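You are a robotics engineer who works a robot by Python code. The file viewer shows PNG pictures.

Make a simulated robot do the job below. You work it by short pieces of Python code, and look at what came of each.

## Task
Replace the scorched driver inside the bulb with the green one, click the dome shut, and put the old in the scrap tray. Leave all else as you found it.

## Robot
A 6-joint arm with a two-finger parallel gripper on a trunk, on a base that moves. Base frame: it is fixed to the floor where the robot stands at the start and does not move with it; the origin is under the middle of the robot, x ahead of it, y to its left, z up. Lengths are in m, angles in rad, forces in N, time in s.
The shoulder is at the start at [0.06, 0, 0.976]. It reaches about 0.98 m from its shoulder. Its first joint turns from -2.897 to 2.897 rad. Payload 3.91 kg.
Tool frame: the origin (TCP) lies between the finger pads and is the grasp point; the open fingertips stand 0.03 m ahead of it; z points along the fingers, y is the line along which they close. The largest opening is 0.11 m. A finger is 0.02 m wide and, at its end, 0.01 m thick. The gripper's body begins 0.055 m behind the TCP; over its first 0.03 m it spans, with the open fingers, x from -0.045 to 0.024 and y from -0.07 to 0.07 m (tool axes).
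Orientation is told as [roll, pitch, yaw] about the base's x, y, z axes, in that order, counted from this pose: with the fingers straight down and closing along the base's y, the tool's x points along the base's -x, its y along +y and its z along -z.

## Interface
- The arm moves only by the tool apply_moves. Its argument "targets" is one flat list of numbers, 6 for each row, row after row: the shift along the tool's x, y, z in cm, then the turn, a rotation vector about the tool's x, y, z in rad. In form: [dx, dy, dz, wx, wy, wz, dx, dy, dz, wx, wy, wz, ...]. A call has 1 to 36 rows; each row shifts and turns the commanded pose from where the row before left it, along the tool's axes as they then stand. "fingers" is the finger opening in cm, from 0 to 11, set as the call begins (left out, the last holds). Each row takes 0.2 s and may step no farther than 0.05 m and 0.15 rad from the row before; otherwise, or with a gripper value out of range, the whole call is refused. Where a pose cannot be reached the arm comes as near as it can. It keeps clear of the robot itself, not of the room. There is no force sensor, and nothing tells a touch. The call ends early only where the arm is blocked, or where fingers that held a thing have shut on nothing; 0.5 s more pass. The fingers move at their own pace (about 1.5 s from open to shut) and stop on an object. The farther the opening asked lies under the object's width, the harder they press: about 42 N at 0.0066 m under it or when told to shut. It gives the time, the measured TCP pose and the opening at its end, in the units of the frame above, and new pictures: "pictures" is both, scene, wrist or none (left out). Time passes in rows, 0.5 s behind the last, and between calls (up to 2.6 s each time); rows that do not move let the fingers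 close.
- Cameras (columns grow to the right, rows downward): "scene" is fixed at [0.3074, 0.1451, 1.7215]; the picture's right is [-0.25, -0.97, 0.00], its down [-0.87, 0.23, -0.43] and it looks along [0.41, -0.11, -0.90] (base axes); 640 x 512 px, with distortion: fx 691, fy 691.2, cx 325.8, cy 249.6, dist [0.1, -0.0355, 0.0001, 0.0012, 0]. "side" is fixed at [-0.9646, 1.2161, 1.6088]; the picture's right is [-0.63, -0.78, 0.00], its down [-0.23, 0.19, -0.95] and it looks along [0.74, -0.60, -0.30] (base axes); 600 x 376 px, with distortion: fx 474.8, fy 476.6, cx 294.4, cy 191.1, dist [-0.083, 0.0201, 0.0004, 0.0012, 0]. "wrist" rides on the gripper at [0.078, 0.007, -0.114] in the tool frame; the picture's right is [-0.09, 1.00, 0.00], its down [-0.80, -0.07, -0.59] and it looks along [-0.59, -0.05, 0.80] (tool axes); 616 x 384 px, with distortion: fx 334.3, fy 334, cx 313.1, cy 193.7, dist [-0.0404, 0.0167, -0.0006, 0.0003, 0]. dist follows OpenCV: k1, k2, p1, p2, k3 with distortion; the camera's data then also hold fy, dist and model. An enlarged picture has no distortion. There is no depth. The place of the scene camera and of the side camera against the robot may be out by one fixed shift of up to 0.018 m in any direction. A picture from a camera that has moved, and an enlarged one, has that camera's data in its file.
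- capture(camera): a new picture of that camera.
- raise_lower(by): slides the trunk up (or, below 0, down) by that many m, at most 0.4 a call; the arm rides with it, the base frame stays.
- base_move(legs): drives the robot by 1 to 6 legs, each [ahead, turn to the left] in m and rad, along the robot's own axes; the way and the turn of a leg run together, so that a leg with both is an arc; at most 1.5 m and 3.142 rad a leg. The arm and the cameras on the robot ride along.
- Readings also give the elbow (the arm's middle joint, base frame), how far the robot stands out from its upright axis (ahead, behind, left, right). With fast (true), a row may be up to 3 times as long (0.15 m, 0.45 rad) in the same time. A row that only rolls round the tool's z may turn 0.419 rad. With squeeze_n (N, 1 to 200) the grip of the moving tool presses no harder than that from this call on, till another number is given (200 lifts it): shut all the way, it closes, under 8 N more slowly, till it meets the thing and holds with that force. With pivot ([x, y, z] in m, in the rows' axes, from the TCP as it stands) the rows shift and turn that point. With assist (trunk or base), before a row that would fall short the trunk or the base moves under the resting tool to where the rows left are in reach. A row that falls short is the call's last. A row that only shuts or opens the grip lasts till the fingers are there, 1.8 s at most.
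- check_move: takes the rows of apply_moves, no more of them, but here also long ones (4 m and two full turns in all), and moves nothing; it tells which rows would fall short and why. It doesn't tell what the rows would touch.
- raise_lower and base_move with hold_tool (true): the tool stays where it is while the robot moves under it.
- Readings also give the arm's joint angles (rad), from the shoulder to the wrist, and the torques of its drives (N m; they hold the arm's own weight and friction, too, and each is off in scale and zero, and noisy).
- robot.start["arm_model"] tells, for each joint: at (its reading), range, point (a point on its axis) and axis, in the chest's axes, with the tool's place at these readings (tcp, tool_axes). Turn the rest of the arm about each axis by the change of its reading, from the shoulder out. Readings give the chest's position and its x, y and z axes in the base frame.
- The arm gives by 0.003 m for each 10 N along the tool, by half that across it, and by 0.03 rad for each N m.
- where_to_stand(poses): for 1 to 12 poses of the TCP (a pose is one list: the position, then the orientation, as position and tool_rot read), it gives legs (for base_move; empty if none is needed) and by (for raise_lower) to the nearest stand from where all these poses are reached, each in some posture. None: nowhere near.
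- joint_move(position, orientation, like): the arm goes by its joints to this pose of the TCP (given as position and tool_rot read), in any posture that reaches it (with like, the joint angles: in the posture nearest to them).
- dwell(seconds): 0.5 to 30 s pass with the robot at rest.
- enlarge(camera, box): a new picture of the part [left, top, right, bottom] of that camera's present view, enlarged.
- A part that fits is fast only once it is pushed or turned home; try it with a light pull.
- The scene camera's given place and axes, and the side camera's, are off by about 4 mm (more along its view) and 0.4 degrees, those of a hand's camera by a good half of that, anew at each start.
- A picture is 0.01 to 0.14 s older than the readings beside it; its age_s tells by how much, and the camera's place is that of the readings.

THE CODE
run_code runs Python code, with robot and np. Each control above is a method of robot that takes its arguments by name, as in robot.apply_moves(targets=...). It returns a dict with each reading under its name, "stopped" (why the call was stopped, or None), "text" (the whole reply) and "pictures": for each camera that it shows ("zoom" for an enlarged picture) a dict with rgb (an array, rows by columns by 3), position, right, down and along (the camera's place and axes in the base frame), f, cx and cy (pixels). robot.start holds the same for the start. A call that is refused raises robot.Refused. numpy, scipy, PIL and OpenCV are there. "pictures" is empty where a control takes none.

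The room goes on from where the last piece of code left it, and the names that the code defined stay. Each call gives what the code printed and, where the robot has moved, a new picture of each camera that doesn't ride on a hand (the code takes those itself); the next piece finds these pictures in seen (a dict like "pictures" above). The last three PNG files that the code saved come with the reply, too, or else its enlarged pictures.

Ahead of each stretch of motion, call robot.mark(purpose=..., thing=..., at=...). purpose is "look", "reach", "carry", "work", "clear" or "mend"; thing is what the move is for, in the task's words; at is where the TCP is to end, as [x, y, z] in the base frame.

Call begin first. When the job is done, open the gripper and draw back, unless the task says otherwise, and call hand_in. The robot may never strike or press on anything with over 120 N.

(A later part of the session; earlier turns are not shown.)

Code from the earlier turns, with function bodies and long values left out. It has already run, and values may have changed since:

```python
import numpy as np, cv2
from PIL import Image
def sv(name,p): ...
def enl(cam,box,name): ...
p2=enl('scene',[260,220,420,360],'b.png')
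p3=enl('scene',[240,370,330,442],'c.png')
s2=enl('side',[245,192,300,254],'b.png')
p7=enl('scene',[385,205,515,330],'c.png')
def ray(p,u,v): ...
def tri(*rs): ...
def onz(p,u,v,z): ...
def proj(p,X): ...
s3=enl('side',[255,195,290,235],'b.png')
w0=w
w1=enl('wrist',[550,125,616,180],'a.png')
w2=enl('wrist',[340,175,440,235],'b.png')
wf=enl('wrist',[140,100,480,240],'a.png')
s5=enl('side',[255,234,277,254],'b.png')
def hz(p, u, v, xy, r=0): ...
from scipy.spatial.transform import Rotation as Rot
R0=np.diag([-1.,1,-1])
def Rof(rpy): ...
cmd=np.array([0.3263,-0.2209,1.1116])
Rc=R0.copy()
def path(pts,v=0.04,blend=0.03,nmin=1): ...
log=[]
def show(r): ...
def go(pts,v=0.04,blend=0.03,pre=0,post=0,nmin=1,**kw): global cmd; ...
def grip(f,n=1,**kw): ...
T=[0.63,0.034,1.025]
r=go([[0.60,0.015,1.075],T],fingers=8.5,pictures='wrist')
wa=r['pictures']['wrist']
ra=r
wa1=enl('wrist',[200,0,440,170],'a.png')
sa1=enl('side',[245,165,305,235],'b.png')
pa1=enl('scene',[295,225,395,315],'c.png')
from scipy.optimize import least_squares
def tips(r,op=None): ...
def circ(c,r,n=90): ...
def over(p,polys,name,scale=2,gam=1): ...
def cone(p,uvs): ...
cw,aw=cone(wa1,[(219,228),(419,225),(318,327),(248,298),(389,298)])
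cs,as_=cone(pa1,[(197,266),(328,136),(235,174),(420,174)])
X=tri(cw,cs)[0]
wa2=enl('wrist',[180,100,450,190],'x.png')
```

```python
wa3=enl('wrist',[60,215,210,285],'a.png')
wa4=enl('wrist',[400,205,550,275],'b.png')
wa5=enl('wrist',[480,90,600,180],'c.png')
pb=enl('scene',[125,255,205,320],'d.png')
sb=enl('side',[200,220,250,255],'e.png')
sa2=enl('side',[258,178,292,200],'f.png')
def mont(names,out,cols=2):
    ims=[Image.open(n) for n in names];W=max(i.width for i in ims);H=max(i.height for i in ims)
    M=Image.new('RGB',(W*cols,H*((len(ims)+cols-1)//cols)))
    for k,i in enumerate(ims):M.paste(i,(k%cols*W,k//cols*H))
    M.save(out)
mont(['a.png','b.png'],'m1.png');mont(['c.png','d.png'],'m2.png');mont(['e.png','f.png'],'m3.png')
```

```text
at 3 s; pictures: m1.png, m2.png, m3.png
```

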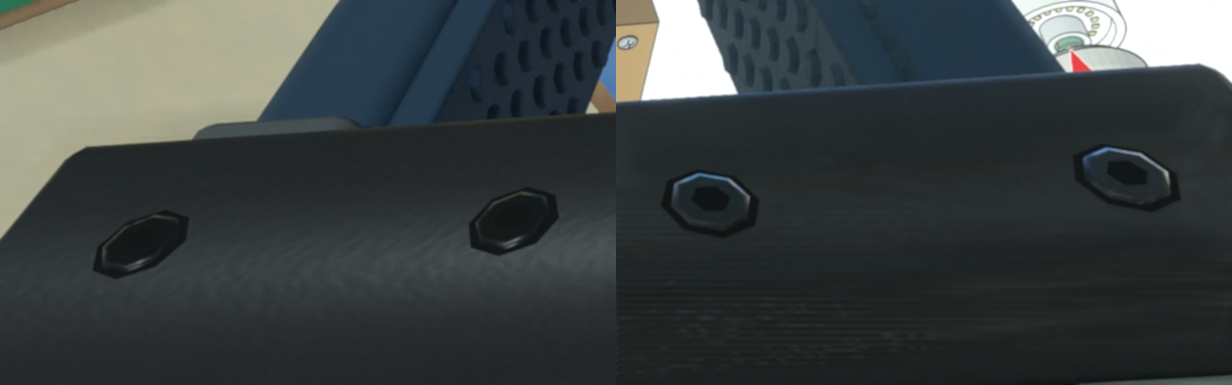

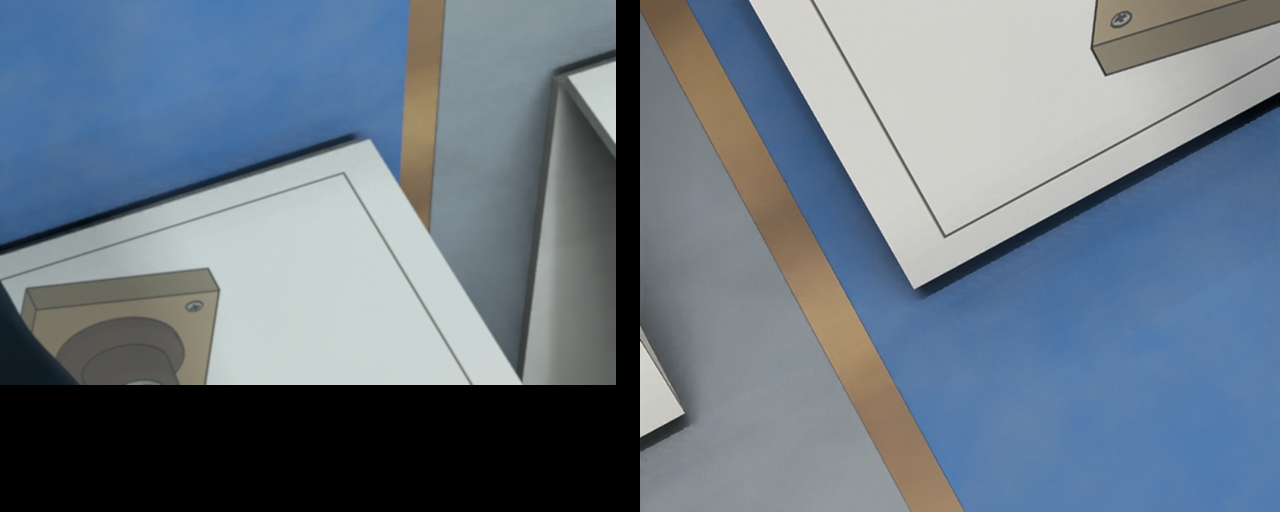

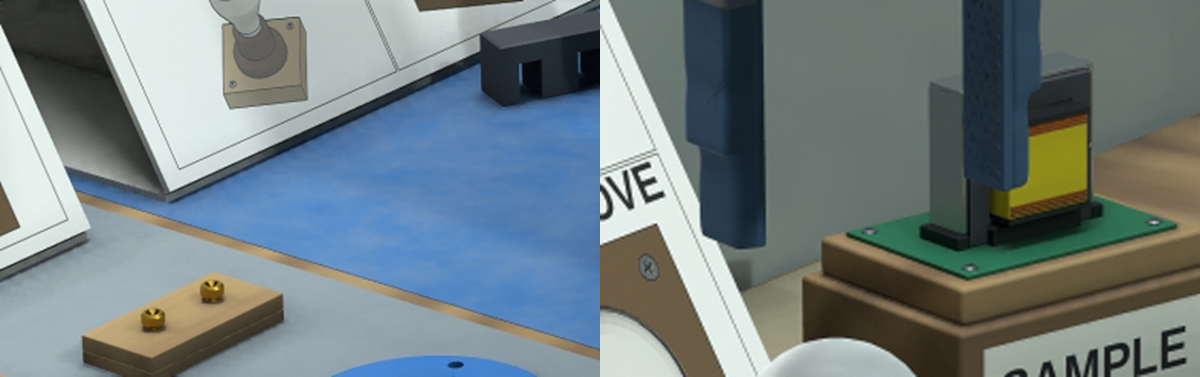

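```python
def kind(p):
    P=np.array(p['position'])
    return 0 if P[2]>1.7 else (1 if P[0]<-.5 else 2)
def corr(p,x):
    k=kind(p);c=x[6*k:6*k+6];M=np.stack([p['right'],p['down'],p['along']],1)
    q=dict(p);q['position']=np.array(p['position'])+M@c[:3]+(x[18:21] if k<2 else 0)
    M2=M@Rot.from_rotvec(c[3:]).as_matrix();q['right'],q['down'],q['along']=M2.T;return q
h=lambda u,v:((u+.5)/2-.5,(v+.5)/2-.5)
uvw=proj(wa1,cw[0]+cw[1])[0];uvs=proj(pa1,cs[0]+cs[1])[0]
obs=dict(
 drv=[(p3,301.5,241.5,1),(s5,287,123,1.5),(w1,393,260.5,3)],
 res=[(p3,309.5,343,1),(s5,303,229.5,1.5),(w1,337,141.5,3)],
 screw=[(p2,310.5,424.5,1),(s5,398,10.5,1.5),(wa1,363.5,8,1)],
 dome=[(pa1,*uvs,2),(s3,284,101,2),(wa1,*uvw,1.5)],
 brd=[(pb,305.5,236.5,1),(sb,179,169,1.5),(wa5,344.5,173,1.5)],
 brd2=[(pb,481,18.5,1),(sb,233,84,1.5),(wa5,194,306,1.5)],
 c2=[(p2,179,275,2),(s2,207,228,1.5),(wa1,443,191,1.5)],
 c3=[(p2,502,343,2),(s2,375,217,1.5),(wa1,166,66,1.5)],
 tray=[(p7,292,447,3),(s2,470,190,2),(w2,488,206,5),(wa,169,4,1.5)])
names=list(obs);X0=[tri(*[ray(o[0],o[1],o[2]) for o in obs[n]])[0] for n in names]
def tw(r,v):return Rof(r['tool_rot'])@np.array(v)+r['position']
st=robot.start
def toolobs(g):
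    hw,dy,sx,sz,y1,y2,tz=g;a=.0425+dy;b=.1097/2+dy
    return [(wa2,*h(1027,250),2,tw(ra,[hw,a,tz])),(wa2,*h(1014,421),3,tw(ra,[-hw,a,tz])),(wa2,*h(177,319),2,tw(ra,[hw,-a,tz])),(wa2,*h(221,482),3,tw(ra,[-hw,-a,tz])),
     (wf,529,89,2,tw(st,[hw,b,tz])),(wf,95,125,2,tw(st,[hw,-b,tz])),
     (pa1,*h(368,486),2,tw(ra,[hw,a,tz])),(sa2,166,246,2,tw(ra,[hw,a,tz])),(sa2,402,191,2,tw(ra,[hw,-a,tz])),(sa2,367,178,2,tw(ra,[-hw,-a,tz])),
     (pa1,*h(363,191),1,tw(ra,[sx,y2,sz])),(pa1,*h(589,136),1,tw(ra,[sx,y1,sz])),
     (wa3,141,244,3,tw(ra,[sx,-y2,sz])),(wa3,513.5,221,3,tw(ra,[sx,-y1,sz])),(wa4,95,203,3,tw(ra,[sx,y1,sz])),(wa4,511,177,3,tw(ra,[sx,y2,sz])),
     (sa1,*h(659,50),1,tw(ra,[sx,-y1,sz])),(sa1,*h(699,42),1,tw(ra,[sx,-y2,sz]))]
g0=np.array([.01,0,.022,-.065,.028,.05,.03]);gs=np.array([.0005,.001,.004,.01,.01,.01,.0005])
def res(x,verb=False):
    out=[x[:21]/np.r_[.003,.003,.006,[.005]*3,.003,.003,.006,[.005]*3,.002,.002,.003,[.003]*3,[.008]*3],(x[21:28]-g0)/gs]
    for i,n in enumerate(names):
        for p,u,v,s in obs[n]:
            e=proj(corr(p,x),x[28+3*i:31+3*i])[0]-[u,v];out.append(e/s)
            if verb:print(n,kind(p),e)
    for p,u,v,s,X in toolobs(x[21:28]):
        e=proj(corr(p,x),X)[0]-[u,v];out.append(e/s)
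        if verb:print('tool',kind(p),e)
    return np.concatenate(out)
sol=least_squares(res,np.r_[np.zeros(21),g0,np.ravel(X0)],x_scale=.001);xc=sol.x;res(xc,True)
sd=np.sqrt(np.diag(np.linalg.inv(sol.jac.T@sol.jac)))
print(xc[:18].reshape(3,6),xc[18:21],xc[21:28],sol.cost)
for i,n in enumerate(names):print(n,xc[28+3*i:31+3*i],sd[28+3*i:31+3*i])
```

```text
drv 0 [-0.0611  0.1043]
drv 1 [-0.1038 -0.283 ]
drv 2 [-0.8725  0.091 ]
res 0 [-0.0445 -0.3103]
res 1 [1.1309 0.9453]
res 2 [2.3683 0.7477]
screw 0 [-0.2931 -0.4676]
screw 1 [0.4022 0.1997]
screw 2 [-0.0419 -0.3015]
dome 0 [0.5074 1.5943]
dome 1 [-1.7302 -0.5585]
dome 2 [-0.3067  0.8034]
brd 0 [-0.2309 -0.0253]
brd 1 [ 0.3773 -0.3825]
brd 2 [-0.4554 -0.3217]
brd2 0 [0.1445 0.1871]
brd2 1 [-0.697  -0.1986]
brd2 2 [-0.0016  0.405 ]
c2 0 [-0.4865 -1.613 ]
c2 1 [-0.1575  0.036 ]
c2 2 [-0.2212 -1.053 ]
c3 0 [-1.2323 -0.9388]
c3 1 [-0.5715  0.2886]
c3 2 [-0.9019 -0.6307]
tray 0 [2.6048 3.3586]
tray 1 [-3.8613 -0.951 ]
tray 2 [ 1.4377 -4.1553]
tray 2 [-1.0256  1.8624]
tool 2 [-1.9143 -1.5308]
tool 2 [-2.4791 -1.1292]
tool 2 [-2.6651 -1.445 ]
tool 2 [-1.9999 -1.5244]
tool 2 [8.2457 3.4117]
tool 2 [9.9606 1.9626]
tool 0 [1.245  0.5136]
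tool 1 [-0.4247  0.7486]
tool 1 [2.8961 0.1835]
tool 1 [-2.7494 -1.7451]
tool 0 [-0.2719  0.042 ]
tool 0 [ 0.2411 -0.129 ]
tool 2 [-1.3774  1.2384]
tool 2 [-0.3612  0.639 ]
tool 2 [ 0.2147 -0.5898]
tool 2 [-2.3178 -0.7134]
tool 1 [0.1929 0.222 ]
tool 1 [0.7518 0.106 ]
[[-0.0015 -0.0004  0.0026  0.005  -0.0098  0.0075]
 [ 0.0019  0.0005 -0.0019  0.0021  0.0008  0.0011]
 [-0.0022  0.0032  0.0009  0.0031  0.0052 -0.001 ]] [-0.0044  0.0013 -0.0052] [ 0.0099  0.0013  0.0233 -0.0648  0.0255  0.0464  0.0301] 46.80581192564219
drv [0.5198 0.1586 0.8305] [0.0007 0.0005 0.0009]
res [0.508  0.1618 0.8029] [0.0008 0.0005 0.001 ]
screw [0.5927 0.0658 0.8174] [0.0006 0.0004 0.0009]
dome [0.636  0.0426 0.9232] [0.0007 0.0004 0.0013]
brd [0.7311 0.2823 0.8123] [0.0007 0.0007 0.0012]
brd2 [0.7555 0.2422 0.8317] [0.0007 0.0006 0.0011]
c2 [0.6646 0.0982 0.8151] [0.0008 0.0006 0.0015]
c3 [ 0.6063 -0.0124  0.8137] [0.0008 0.0006 0.0016]
tray [ 0.5807 -0.0797  0.8274] [0.001  0.0008 0.0014]
at 3 s; pictures: none, as the robot has not moved
```

```python
Mm=R0.T@np.stack([w0['right'],w0['down'],w0['along']],1);U,_,V=np.linalg.svd(Mm);Mm=U@V;tm=np.array([.078,.007,-.114])
def mount(p,r):
    R=Rof(r['tool_rot']);p.setdefault('rep',(p['position'],p['along']));p['position']=R@tm+r['position'];p['right'],p['down'],p['along']=(R@Mm).T;return p
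for p in (w0,w1,w2,wf):mount(p,st)
for p in (wa,wa1,wa2,wa3,wa4,wa5):mount(p,ra)
sol=least_squares(res,xc,x_scale=.001);xc=sol.x;res(xc,True)
sd=np.sqrt(np.diag(np.linalg.inv(sol.jac.T@sol.jac)))
print(xc[:18].reshape(3,6),xc[18:21],xc[21:28],sol.cost)
for i,n in enumerate(names):print(n,xc[28+3*i:31+3*i],sd[28+3*i:31+3*i])
C=lambda p:corr(p,xc)
B=xc[28+9:31+9].copy();ax=B[:2]
print('r',np.linalg.norm(B-C(wa1)['position'])*np.sin(aw),np.linalg.norm(B-C(pa1)['position'])*np.sin(as_))
print('line1',hz(C(s3),284,117,ax,.029),'seam',hz(C(s3),284,146,ax,.029),'low',hz(C(s3),285,186,ax,.029),'table',hz(C(s5),288,249,xc[28:30],.018))
```

```text
drv 0 [-0.1113  0.1751]
drv 1 [-0.4027 -0.7849]
drv 2 [-1.9258 -0.8617]
res 0 [-0.0672 -0.2321]
res 1 [0.6925 0.424 ]
res 2 [ 1.2311 -0.3832]
screw 0 [-0.1221 -0.5215]
screw 1 [0.8084 0.3141]
screw 2 [ 0.3194 -0.1788]
dome 0 [0.595  1.4947]
dome 1 [-1.2134 -0.3829]
dome 2 [-0.0842  0.8679]
brd 0 [-0.1331 -0.0254]
brd 1 [0.5539 0.0956]
brd 2 [-0.1054  0.0191]
brd2 0 [0.1982 0.1531]
brd2 1 [-0.3358  0.3248]
brd2 2 [0.3251 0.6738]
c2 0 [-0.2818 -1.6668]
c2 1 [0.1326 0.2027]
c2 2 [ 0.0414 -0.9171]
c3 0 [-0.9294 -1.0125]
c3 1 [-0.2537  0.2762]
c3 2 [-0.5781 -0.5801]
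tray 0 [2.5967 3.4278]
tray 1 [-3.6647 -1.0907]
tray 2 [ 0.9219 -3.7206]
tray 2 [-0.769   1.7668]
tool 2 [ 0.1283 -0.3771]
tool 2 [-0.2193 -0.896 ]
tool 2 [-0.1698 -0.1618]
tool 2 [ 0.1806 -1.3202]
tool 2 [0.2272 0.3681]
tool 2 [ 1.8467 -0.3386]
tool 0 [-0.4869 -0.4256]
tool 1 [-0.7486 -0.2438]
tool 1 [1.9784 0.3586]
tool 1 [-3.0902 -1.5113]
tool 0 [-0.1024  0.1423]
tool 0 [ 0.2057 -0.0521]
tool 2 [0.2521 0.1   ]
tool 2 [-0.513   0.1409]
tool 2 [-0.0744  0.2817]
tool 2 [-0.4426  0.6115]
tool 1 [0.4505 0.4353]
tool 1 [0.954  0.4185]
[[-0.0021  0.0008  0.0033  0.0033 -0.0058  0.0079]
 [ 0.0015 -0.0003  0.0035  0.0024  0.0025 -0.0031]
 [ 0.0002  0.0032  0.0027  0.0042  0.001  -0.001 ]] [-0.0002  0.0023 -0.0073] [ 0.0097  0.001   0.0231 -0.0643  0.0253  0.0461  0.03  ] 17.944549157942955
drv [0.5201 0.1574 0.831 ] [0.0007 0.0005 0.0009]
res [0.5083 0.1605 0.8035] [0.0008 0.0005 0.0009]
screw [0.5925 0.0648 0.8179] [0.0006 0.0004 0.0009]
dome [0.6357 0.0419 0.9232] [0.0006 0.0004 0.0013]
brd [0.7309 0.28   0.8113] [0.0007 0.0007 0.0012]
brd2 [0.7552 0.2401 0.8307] [0.0007 0.0006 0.0011]
c2 [0.6641 0.0968 0.8152] [0.0008 0.0006 0.0015]
c3 [ 0.6057 -0.0131  0.8146] [0.0008 0.0006 0.0016]
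tray [ 0.58   -0.0798  0.8288] [0.001  0.0008 0.0014]
r 0.029216771137865475 0.02851109330623316
line1 0.9250819890122338 seam 0.910923287777435 low 0.8912931858568038 table 0.8007399162553255
at 3 s; pictures: none, as the robot has not moved
```

```python
T=[0.6358,0.0417,0.947]
robot.mark(purpose='reach',thing='dome',at=T)
r=go([[0.6358,0.0417,0.99],T],v=0.025,pictures='wrist')
rb=r;wb=mount(r['pictures']['wrist'],r)
sb1=enl('side',[253,192,293,228],'x.png')
pb1=enl('scene',[295,235,395,325],'x.png')
mod=[circ([*ax,.911],.029),circ([*ax,.8913],.029)]
over(C(wb),mod+tips(r),'a.png');over(C(sb1),mod+tips(r),'b.png',scale=1);over(C(pb1),mod+tips(r),'c.png',scale=1)
```

```text
t 4.6 cmd [0.6358 0.0417 0.947 ] pos [0.637  0.0423 0.947 ] rot [0.001, 0.0, 0.0] open 0.085 stop None 
 tq [-0.55, -21.1, -0.06, -7.56, -0.03, -0.05, 0.04] q [-0.072, 0.536, 0.0, 1.55, 0.0, 1.056, 0.073] chest [-0.0008, -0.0004, 0.9755]
at 5 s; pictures: scene, side, a.png, b.png, c.png
```

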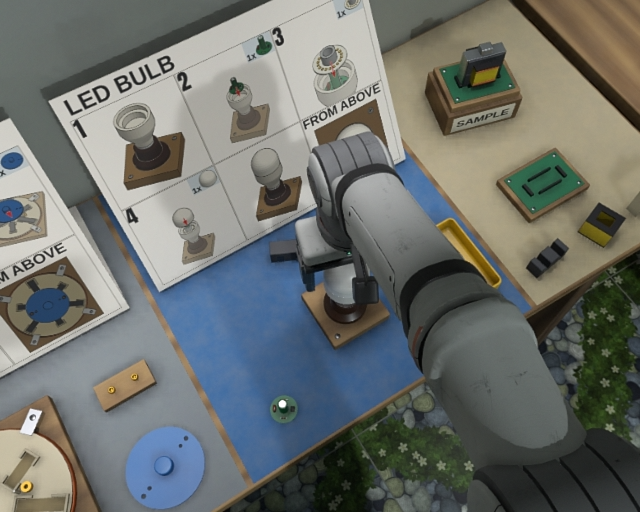

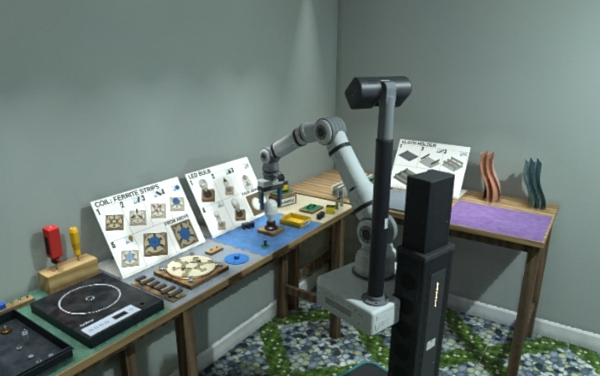

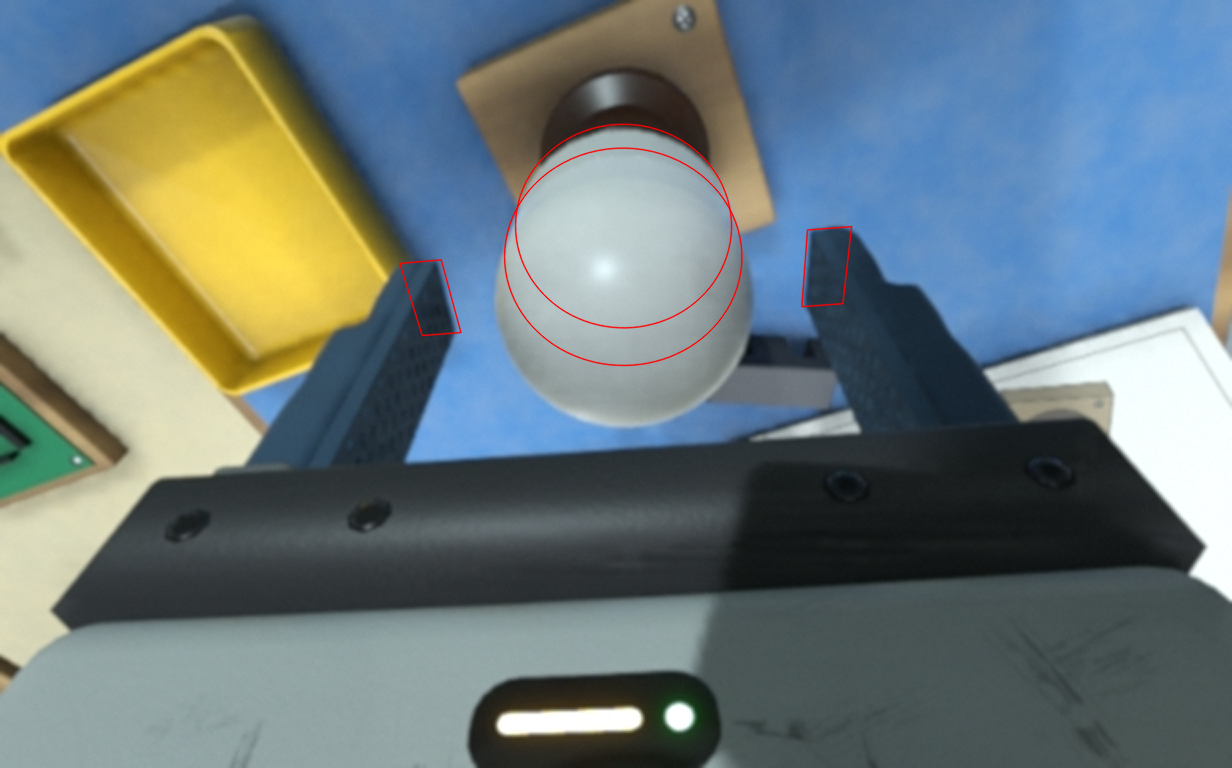

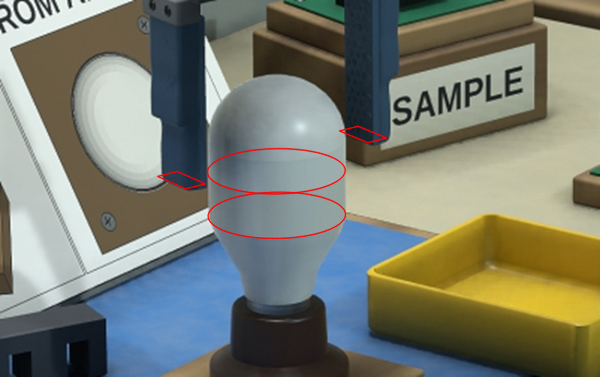

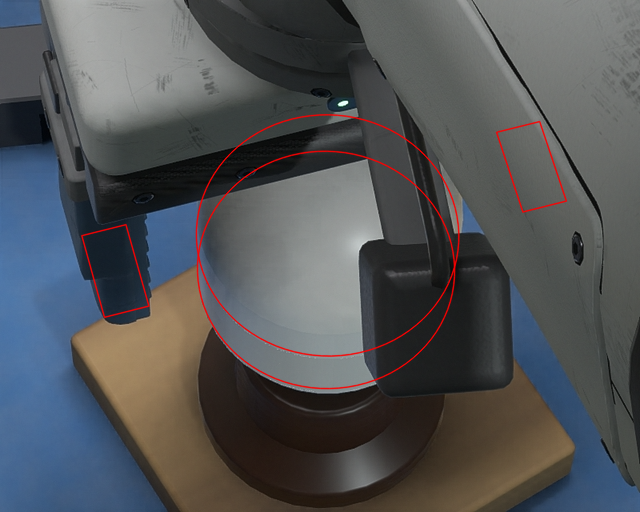

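```python
WB=[230,50,400,225]
wb1=mount(enl('wrist',WB,'x.png'),rb)
wbs=mount(enl('wrist',[300,0,400,62],'x.png'),rb)
r=grip(0,squeeze_n=30);rg=r
wg1=mount(enl('wrist',WB,'a.png'),r);sg1=enl('side',[253,192,293,228],'x.png');pg1=enl('scene',[295,235,395,325],'x.png')
wgs=mount(enl('wrist',[220,0,400,112],'x.png'),r)
domeGrip=cmd.copy()
T=cmd+[0,0,0.03]
robot.mark(purpose='work',thing='dome',at=T.tolist())
r=go([T],v=0.006,pictures='wrist')
wc=mount(enl('wrist',WB,'b.png'),r);sc=enl('side',[250,185,296,228],'c.png');pc=enl('scene',[295,235,395,325],'d.png')
mont(['a.png','b.png','c.png','d.png'],'m1.png')
import os
def only(*keep):
    for f in os.listdir('.'):
        if f in('a.png','b.png','c.png','d.png','e.png','f.png','x.png','m1.png','m2.png','m3.png') and f not in keep: os.remove(f)
only('m1.png')
```

```text
t 6.5 cmd [0.6358 0.0417 0.947 ] pos [0.6375 0.0423 0.9474] rot [0.001, 0.002, 0.0] open 0.0558 stop None 
 tq [-0.4, -20.44, -0.02, -7.89, 0.0, -0.09, 0.01] q [-0.073, 0.538, 0.0, 1.546, 0.0, 1.059, 0.072] chest [-0.0008, -0.0005, 0.9755]
t 8.4 cmd [0.6358 0.0417 0.977 ] pos [0.6368 0.042  0.975 ] rot [0.001, 0.0, 0.0] open 0.0558 stop None 
 tq [-0.54, -20.86, 0.15, -7.9, -0.05, 0.07, 0.05] q [-0.073, 0.508, 0.0, 1.51, 0.0, 1.124, 0.073] chest [-0.0008, -0.0004, 0.9755]
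at 8 s; pictures: scene, side, m1.png
```

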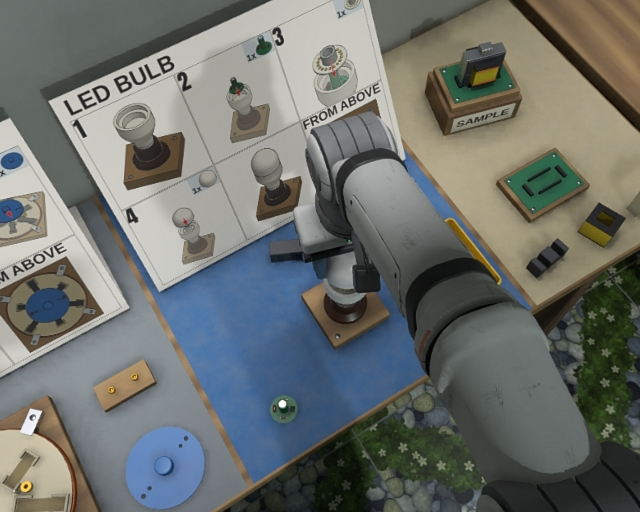

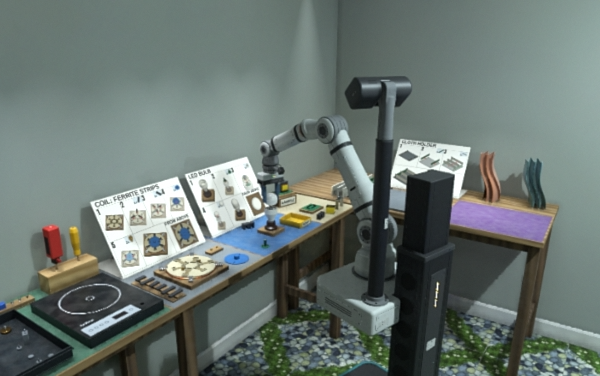

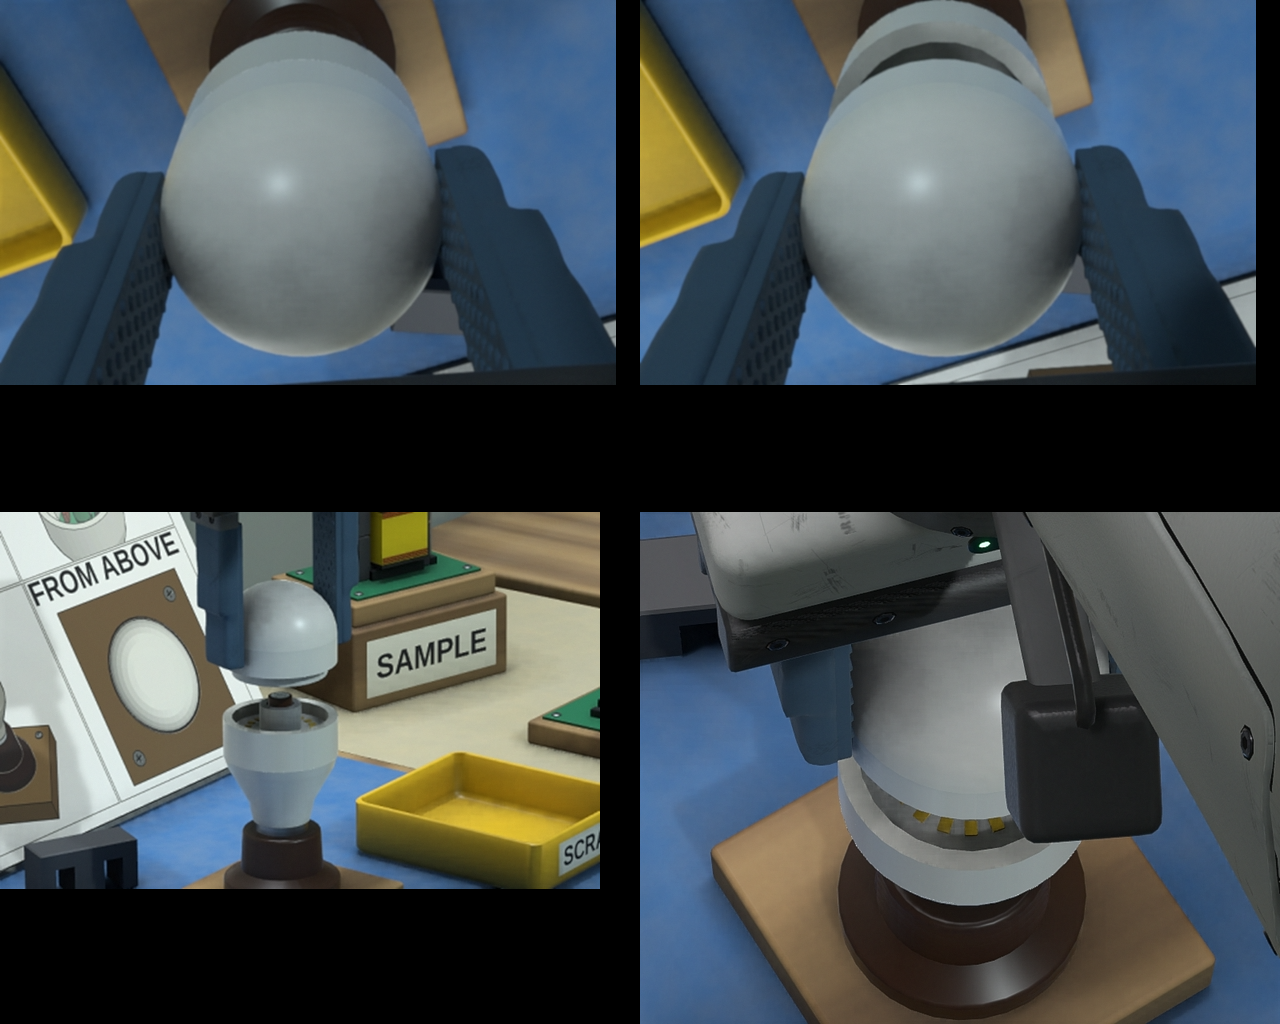

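```python
rc=r
sc1=enl('side',[258,194,286,214],'x.png');print(sc1['f'])
over(C(sc1),[circ([*ax,.911],.029)],'a.png');
over(C(sc1),[],'b.png');only('a.png','b.png')
def sph(p,uvs,rad=.029):
    c,a=cone(C(p),uvs);return c[0]+c[1]*rad/np.sin(a)
print(sph(wg1,[(162,205),(441,212),(305,356)]))
```

```text
7074.8
[0.6377 0.0422 0.9245]
at 8 s; pictures: a.png, b.png
```

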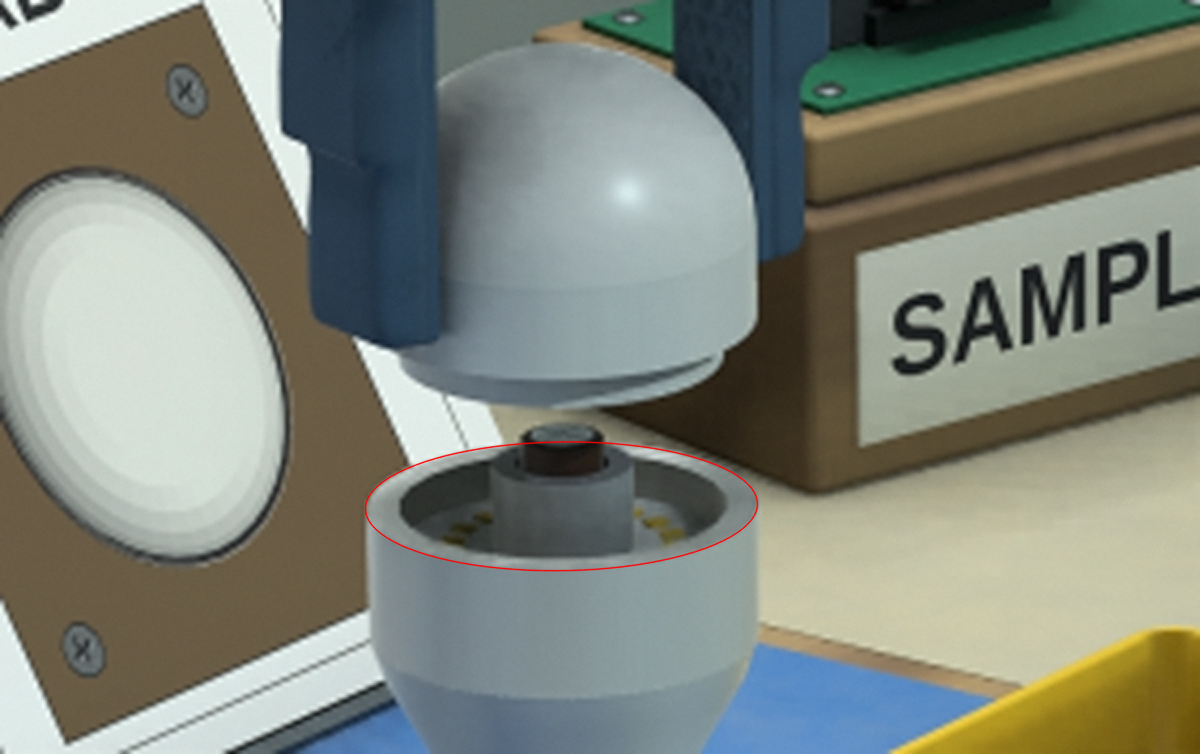

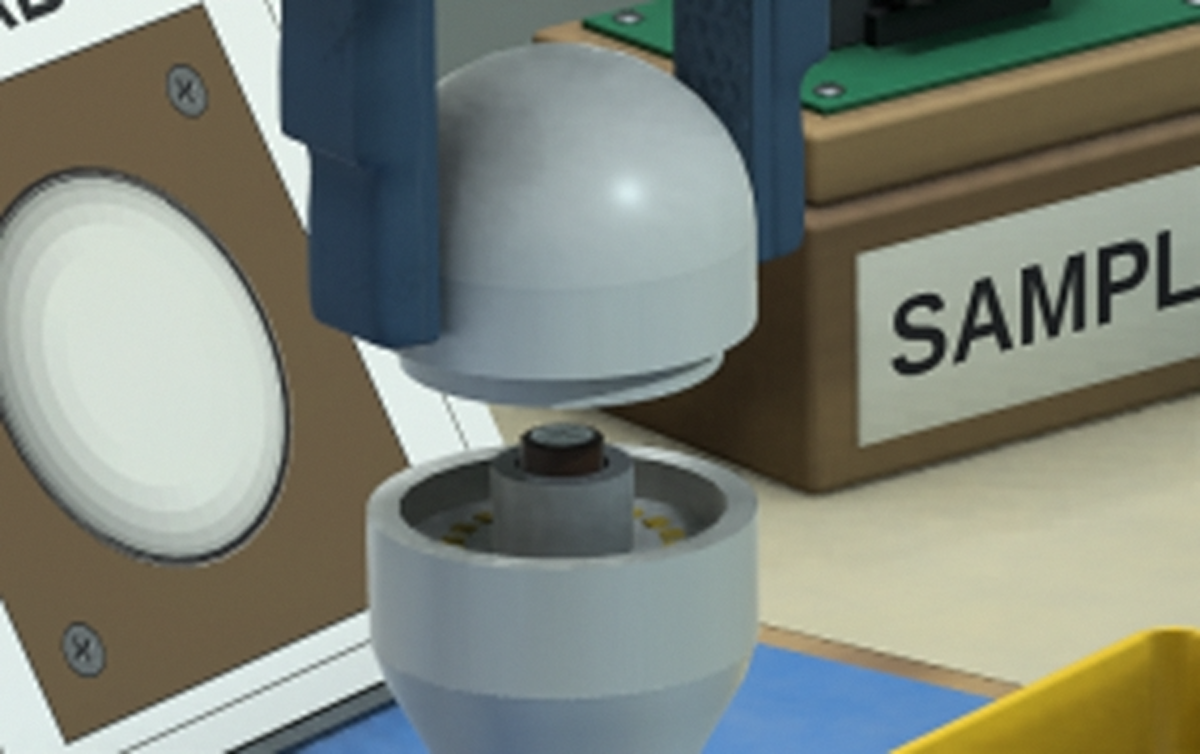

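```python
domeSet=np.array([0.66,0.18,0.8427])
robot.mark(purpose='carry',thing='dome',at=domeSet.tolist())
r=go([[0.66,0.18,0.977],domeSet],v=0.03,blend=0.06,pictures='wrist')
rd=r;wd=mount(enl('wrist',WB,'a.png'),r);uv=proj(C(seen['side']),domeSet-[0,0,.02])[0];print(uv)
sd1=enl('side',[int(uv[0]-18),int(uv[1]-12),int(uv[0]+18),int(uv[1]+12)],'b.png');mont(['a.png','b.png'],'m1.png');only('m1.png')
```

```text
t 11.0 cmd [0.66   0.18   0.8427] pos [0.661  0.1788 0.8415] rot [0.001, 0.0, 0.0] open 0.0558 stop None 
 tq [-0.05, -23.94, 0.13, -7.65, -0.02, 0.12, -0.05] q [-0.291, 0.775, 0.0, 1.429, 0.0, 0.937, 0.29] chest [-0.0008, -0.0005, 0.9755]
[242.0025 232.7123]
at 11 s; pictures: scene, side, m1.png
```

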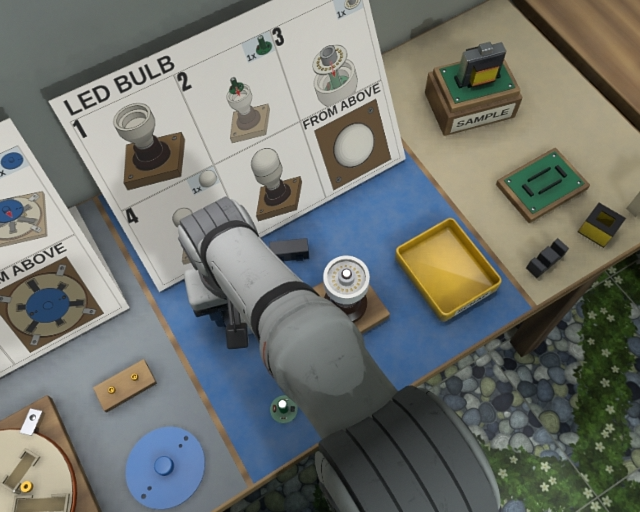

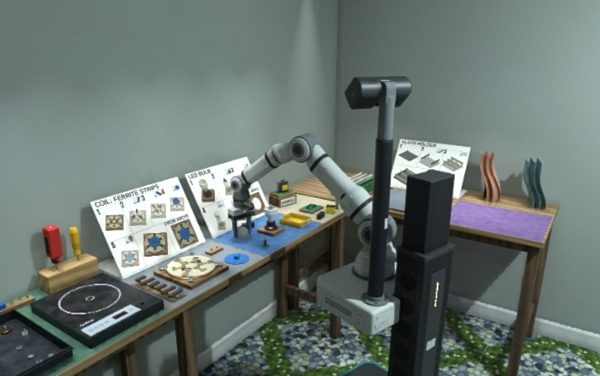

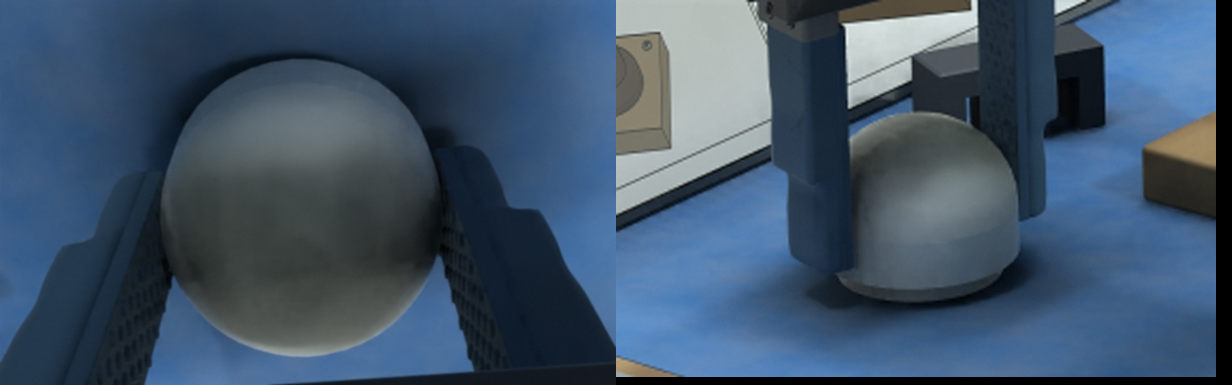

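```python
SB=[310,245,382,305]
pd1=enl('scene',SB,'x.png')
mod=[circ([*ax,.911],.029),circ([*ax,.911],.0242),circ([*ax,.918],.0105),circ([*ax,.9226],.006)]
over(C(pd1),[],'a.png');over(C(pd1),mod,'b.png');only('a.png','b.png')
```

```text
at 11 s; pictures: a.png, b.png
```

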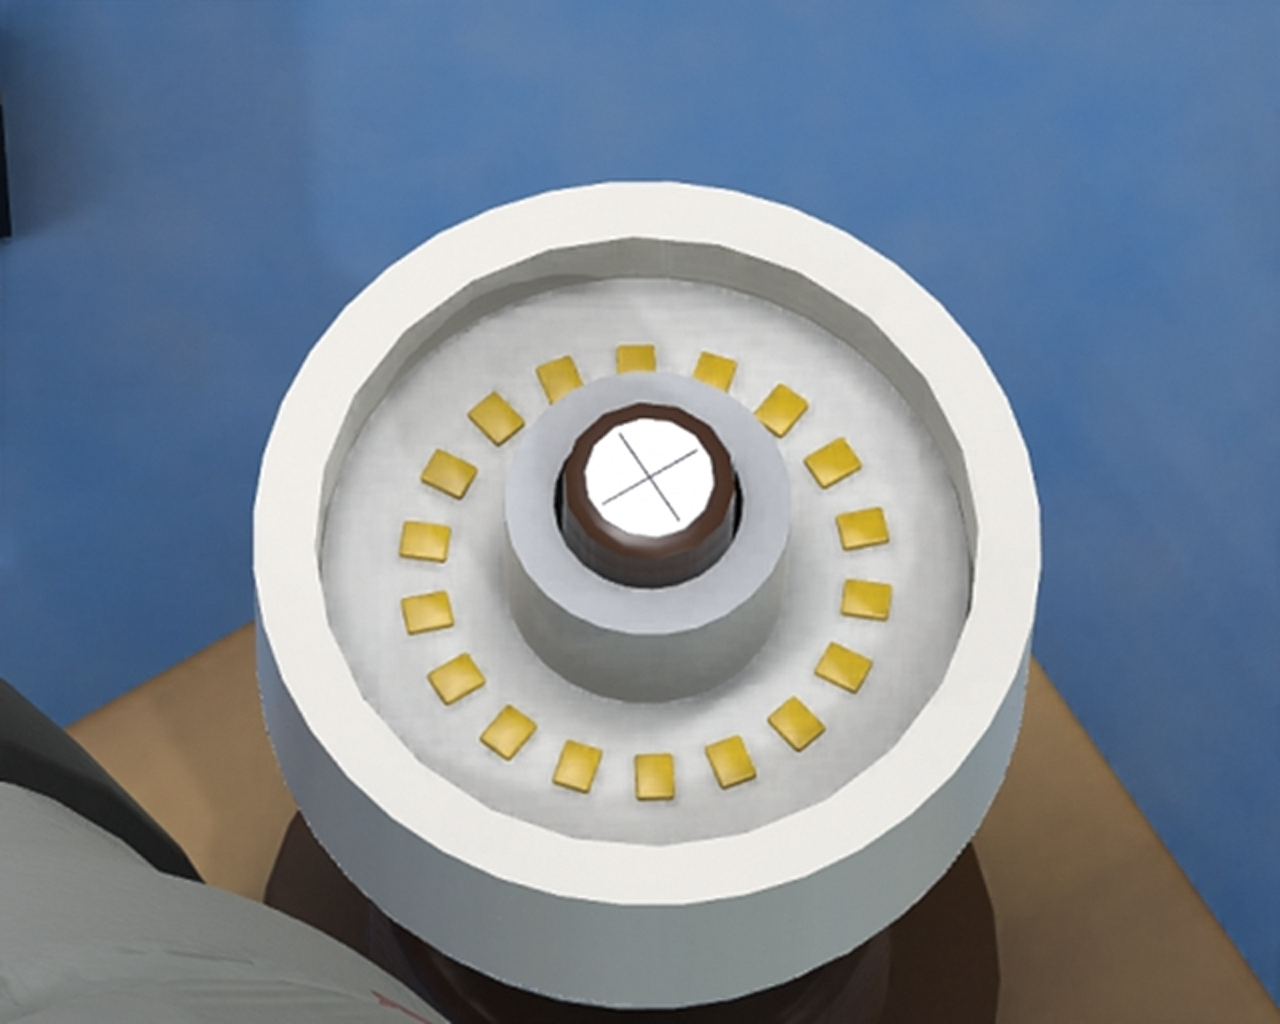

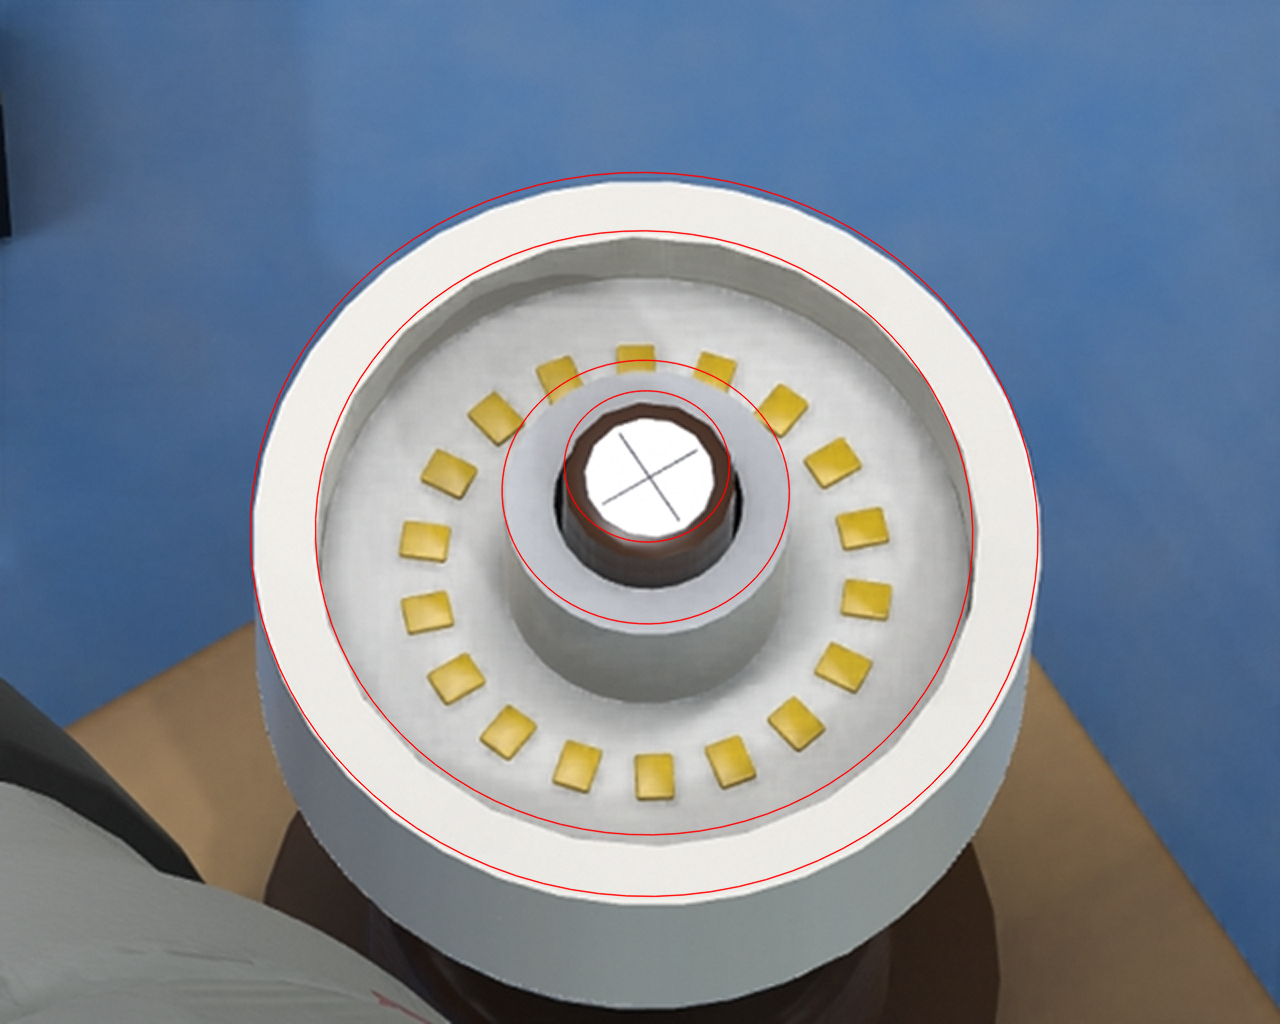

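```python
print('tip z at cmd .977:',hz(C(sc1),*h(441,341),[0.626,0.0707]),'rim',hz(C(sc1),*h(563,508),ax))
robot.mark(purpose='clear',thing='dome',at=[0.66,0.18,0.905])
r=go([[0.66,0.18,0.905]],v=0.03,pre=3,fingers=7.5)
T=[0.6358,0.0417,0.9435]
robot.mark(purpose='reach',thing='LED plate',at=T)
r=go([[0.655,0.15,0.985],[0.6358,0.0417,0.985],T],v=0.03,blend=.035,fingers=3.4,pictures='wrist')
def look(r,name='m1.png',wb=[250,70,380,190]):
    a=mount(enl('wrist',wb,'a.png'),r);b=enl('side',[258,194,286,214],'b.png');c=enl('scene',[305,235,390,305],'c.png')
    d=mount(robot.capture(camera='wrist')['pictures']['wrist'],r);sv('d.png',d)
    mont(['a.png','b.png','c.png','d.png'],name);only(name);return dict(w=a,side=b,scene=c,full=d,r=r,cmd=cmd.copy())
L1=look(r)
```

```text
tip z at cmd .977: 0.9451508162746648 rim 0.9104911931527914
t 13.0 cmd [0.66  0.18  0.905] pos [0.6617 0.1794 0.9042] rot [0.001, 0.0, 0.0] open 0.0749 stop None 
 tq [0.0, -22.88, 0.15, -8.13, 0.04, 0.13, -0.06] q [-0.291, 0.702, 0.0, 1.381, 0.0, 1.059, 0.29] chest [-0.0008, -0.0005, 0.9755]
t 15.4 cmd [0.6358 0.0417 0.9435] pos [0.6357 0.042  0.9422] rot [-0.003, -0.001, 0.001] open 0.0343 stop None 
 tq [-0.1, -20.8, 0.03, -7.58, -0.04, -0.11, -0.02] q [-0.073, 0.539, 0.0, 1.555, -0.003, 1.045, 0.075] chest [-0.0008, -0.0005, 0.9756]
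at 15 s; pictures: scene, side, m1.png
```

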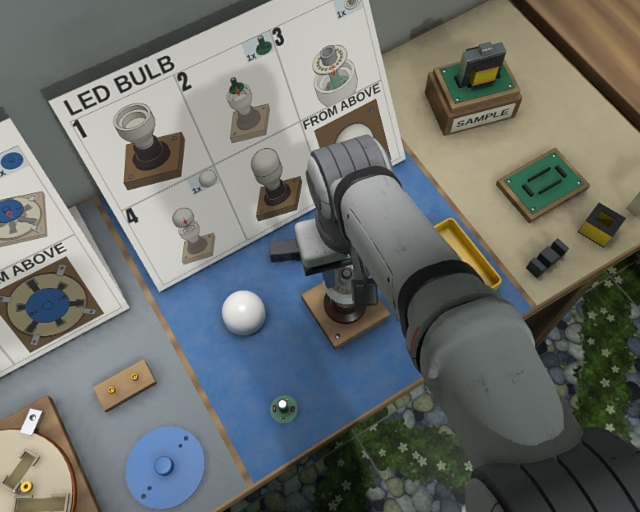

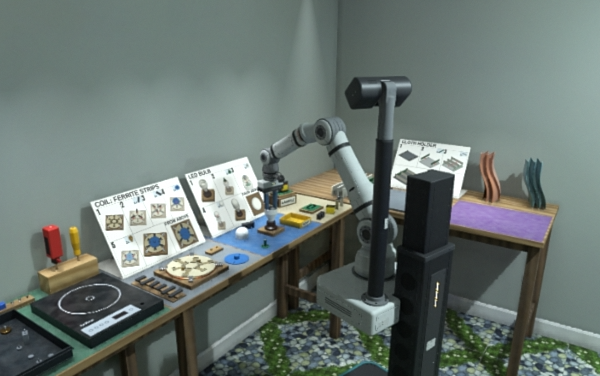

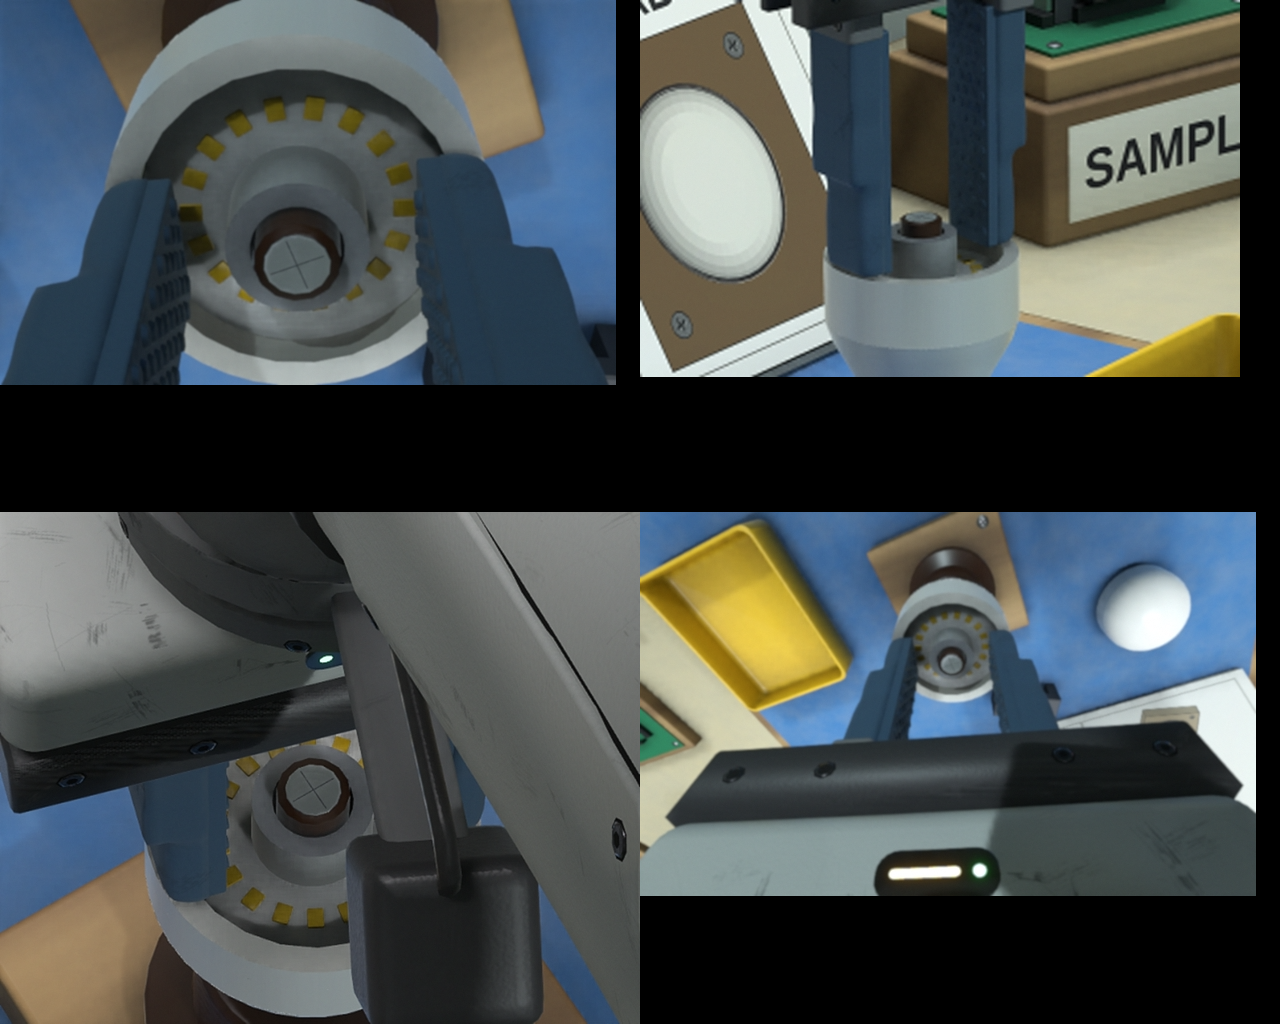

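```python
print(onz(C(L1['w']),297,266,.9222)-L1['r']['position'])
r=grip(0,squeeze_n=20);L2=look(r,'m1.png');plateGrip=cmd.copy()
T=cmd+[0,0,0.036]
robot.mark(purpose='carry',thing='LED plate',at=T.tolist())
r=go([T],v=0.008);L3=look(r,'m2.png',)
sv('a.png',L2['w'])
```

```text
[ 0.0006 -0.0004 -0.02  ]
t 16.7 cmd [0.6358 0.0417 0.9435] pos [0.6367 0.0429 0.9421] rot [-0.001, 0.001, 0.001] open 0.0191 stop None 
 tq [-0.36, -20.26, -0.03, -8.09, -0.01, 0.09, 0.0] q [-0.073, 0.543, 0.0, 1.553, -0.003, 1.047, 0.073] chest [-0.0008, -0.0005, 0.9755]
t 18.4 cmd [0.6358 0.0417 0.9795] pos [0.6359 0.0408 0.9794] rot [-0.001, 0.001, 0.001] open 0.0191 stop None 
 tq [-0.37, -20.84, -0.04, -8.34, -0.02, 0.11, 0.01] q [-0.072, 0.506, 0.0, 1.504, -0.002, 1.131, 0.072] chest [-0.0007, -0.0005, 0.9755]
at 18 s; pictures: scene, side, m2.png, a.png
```

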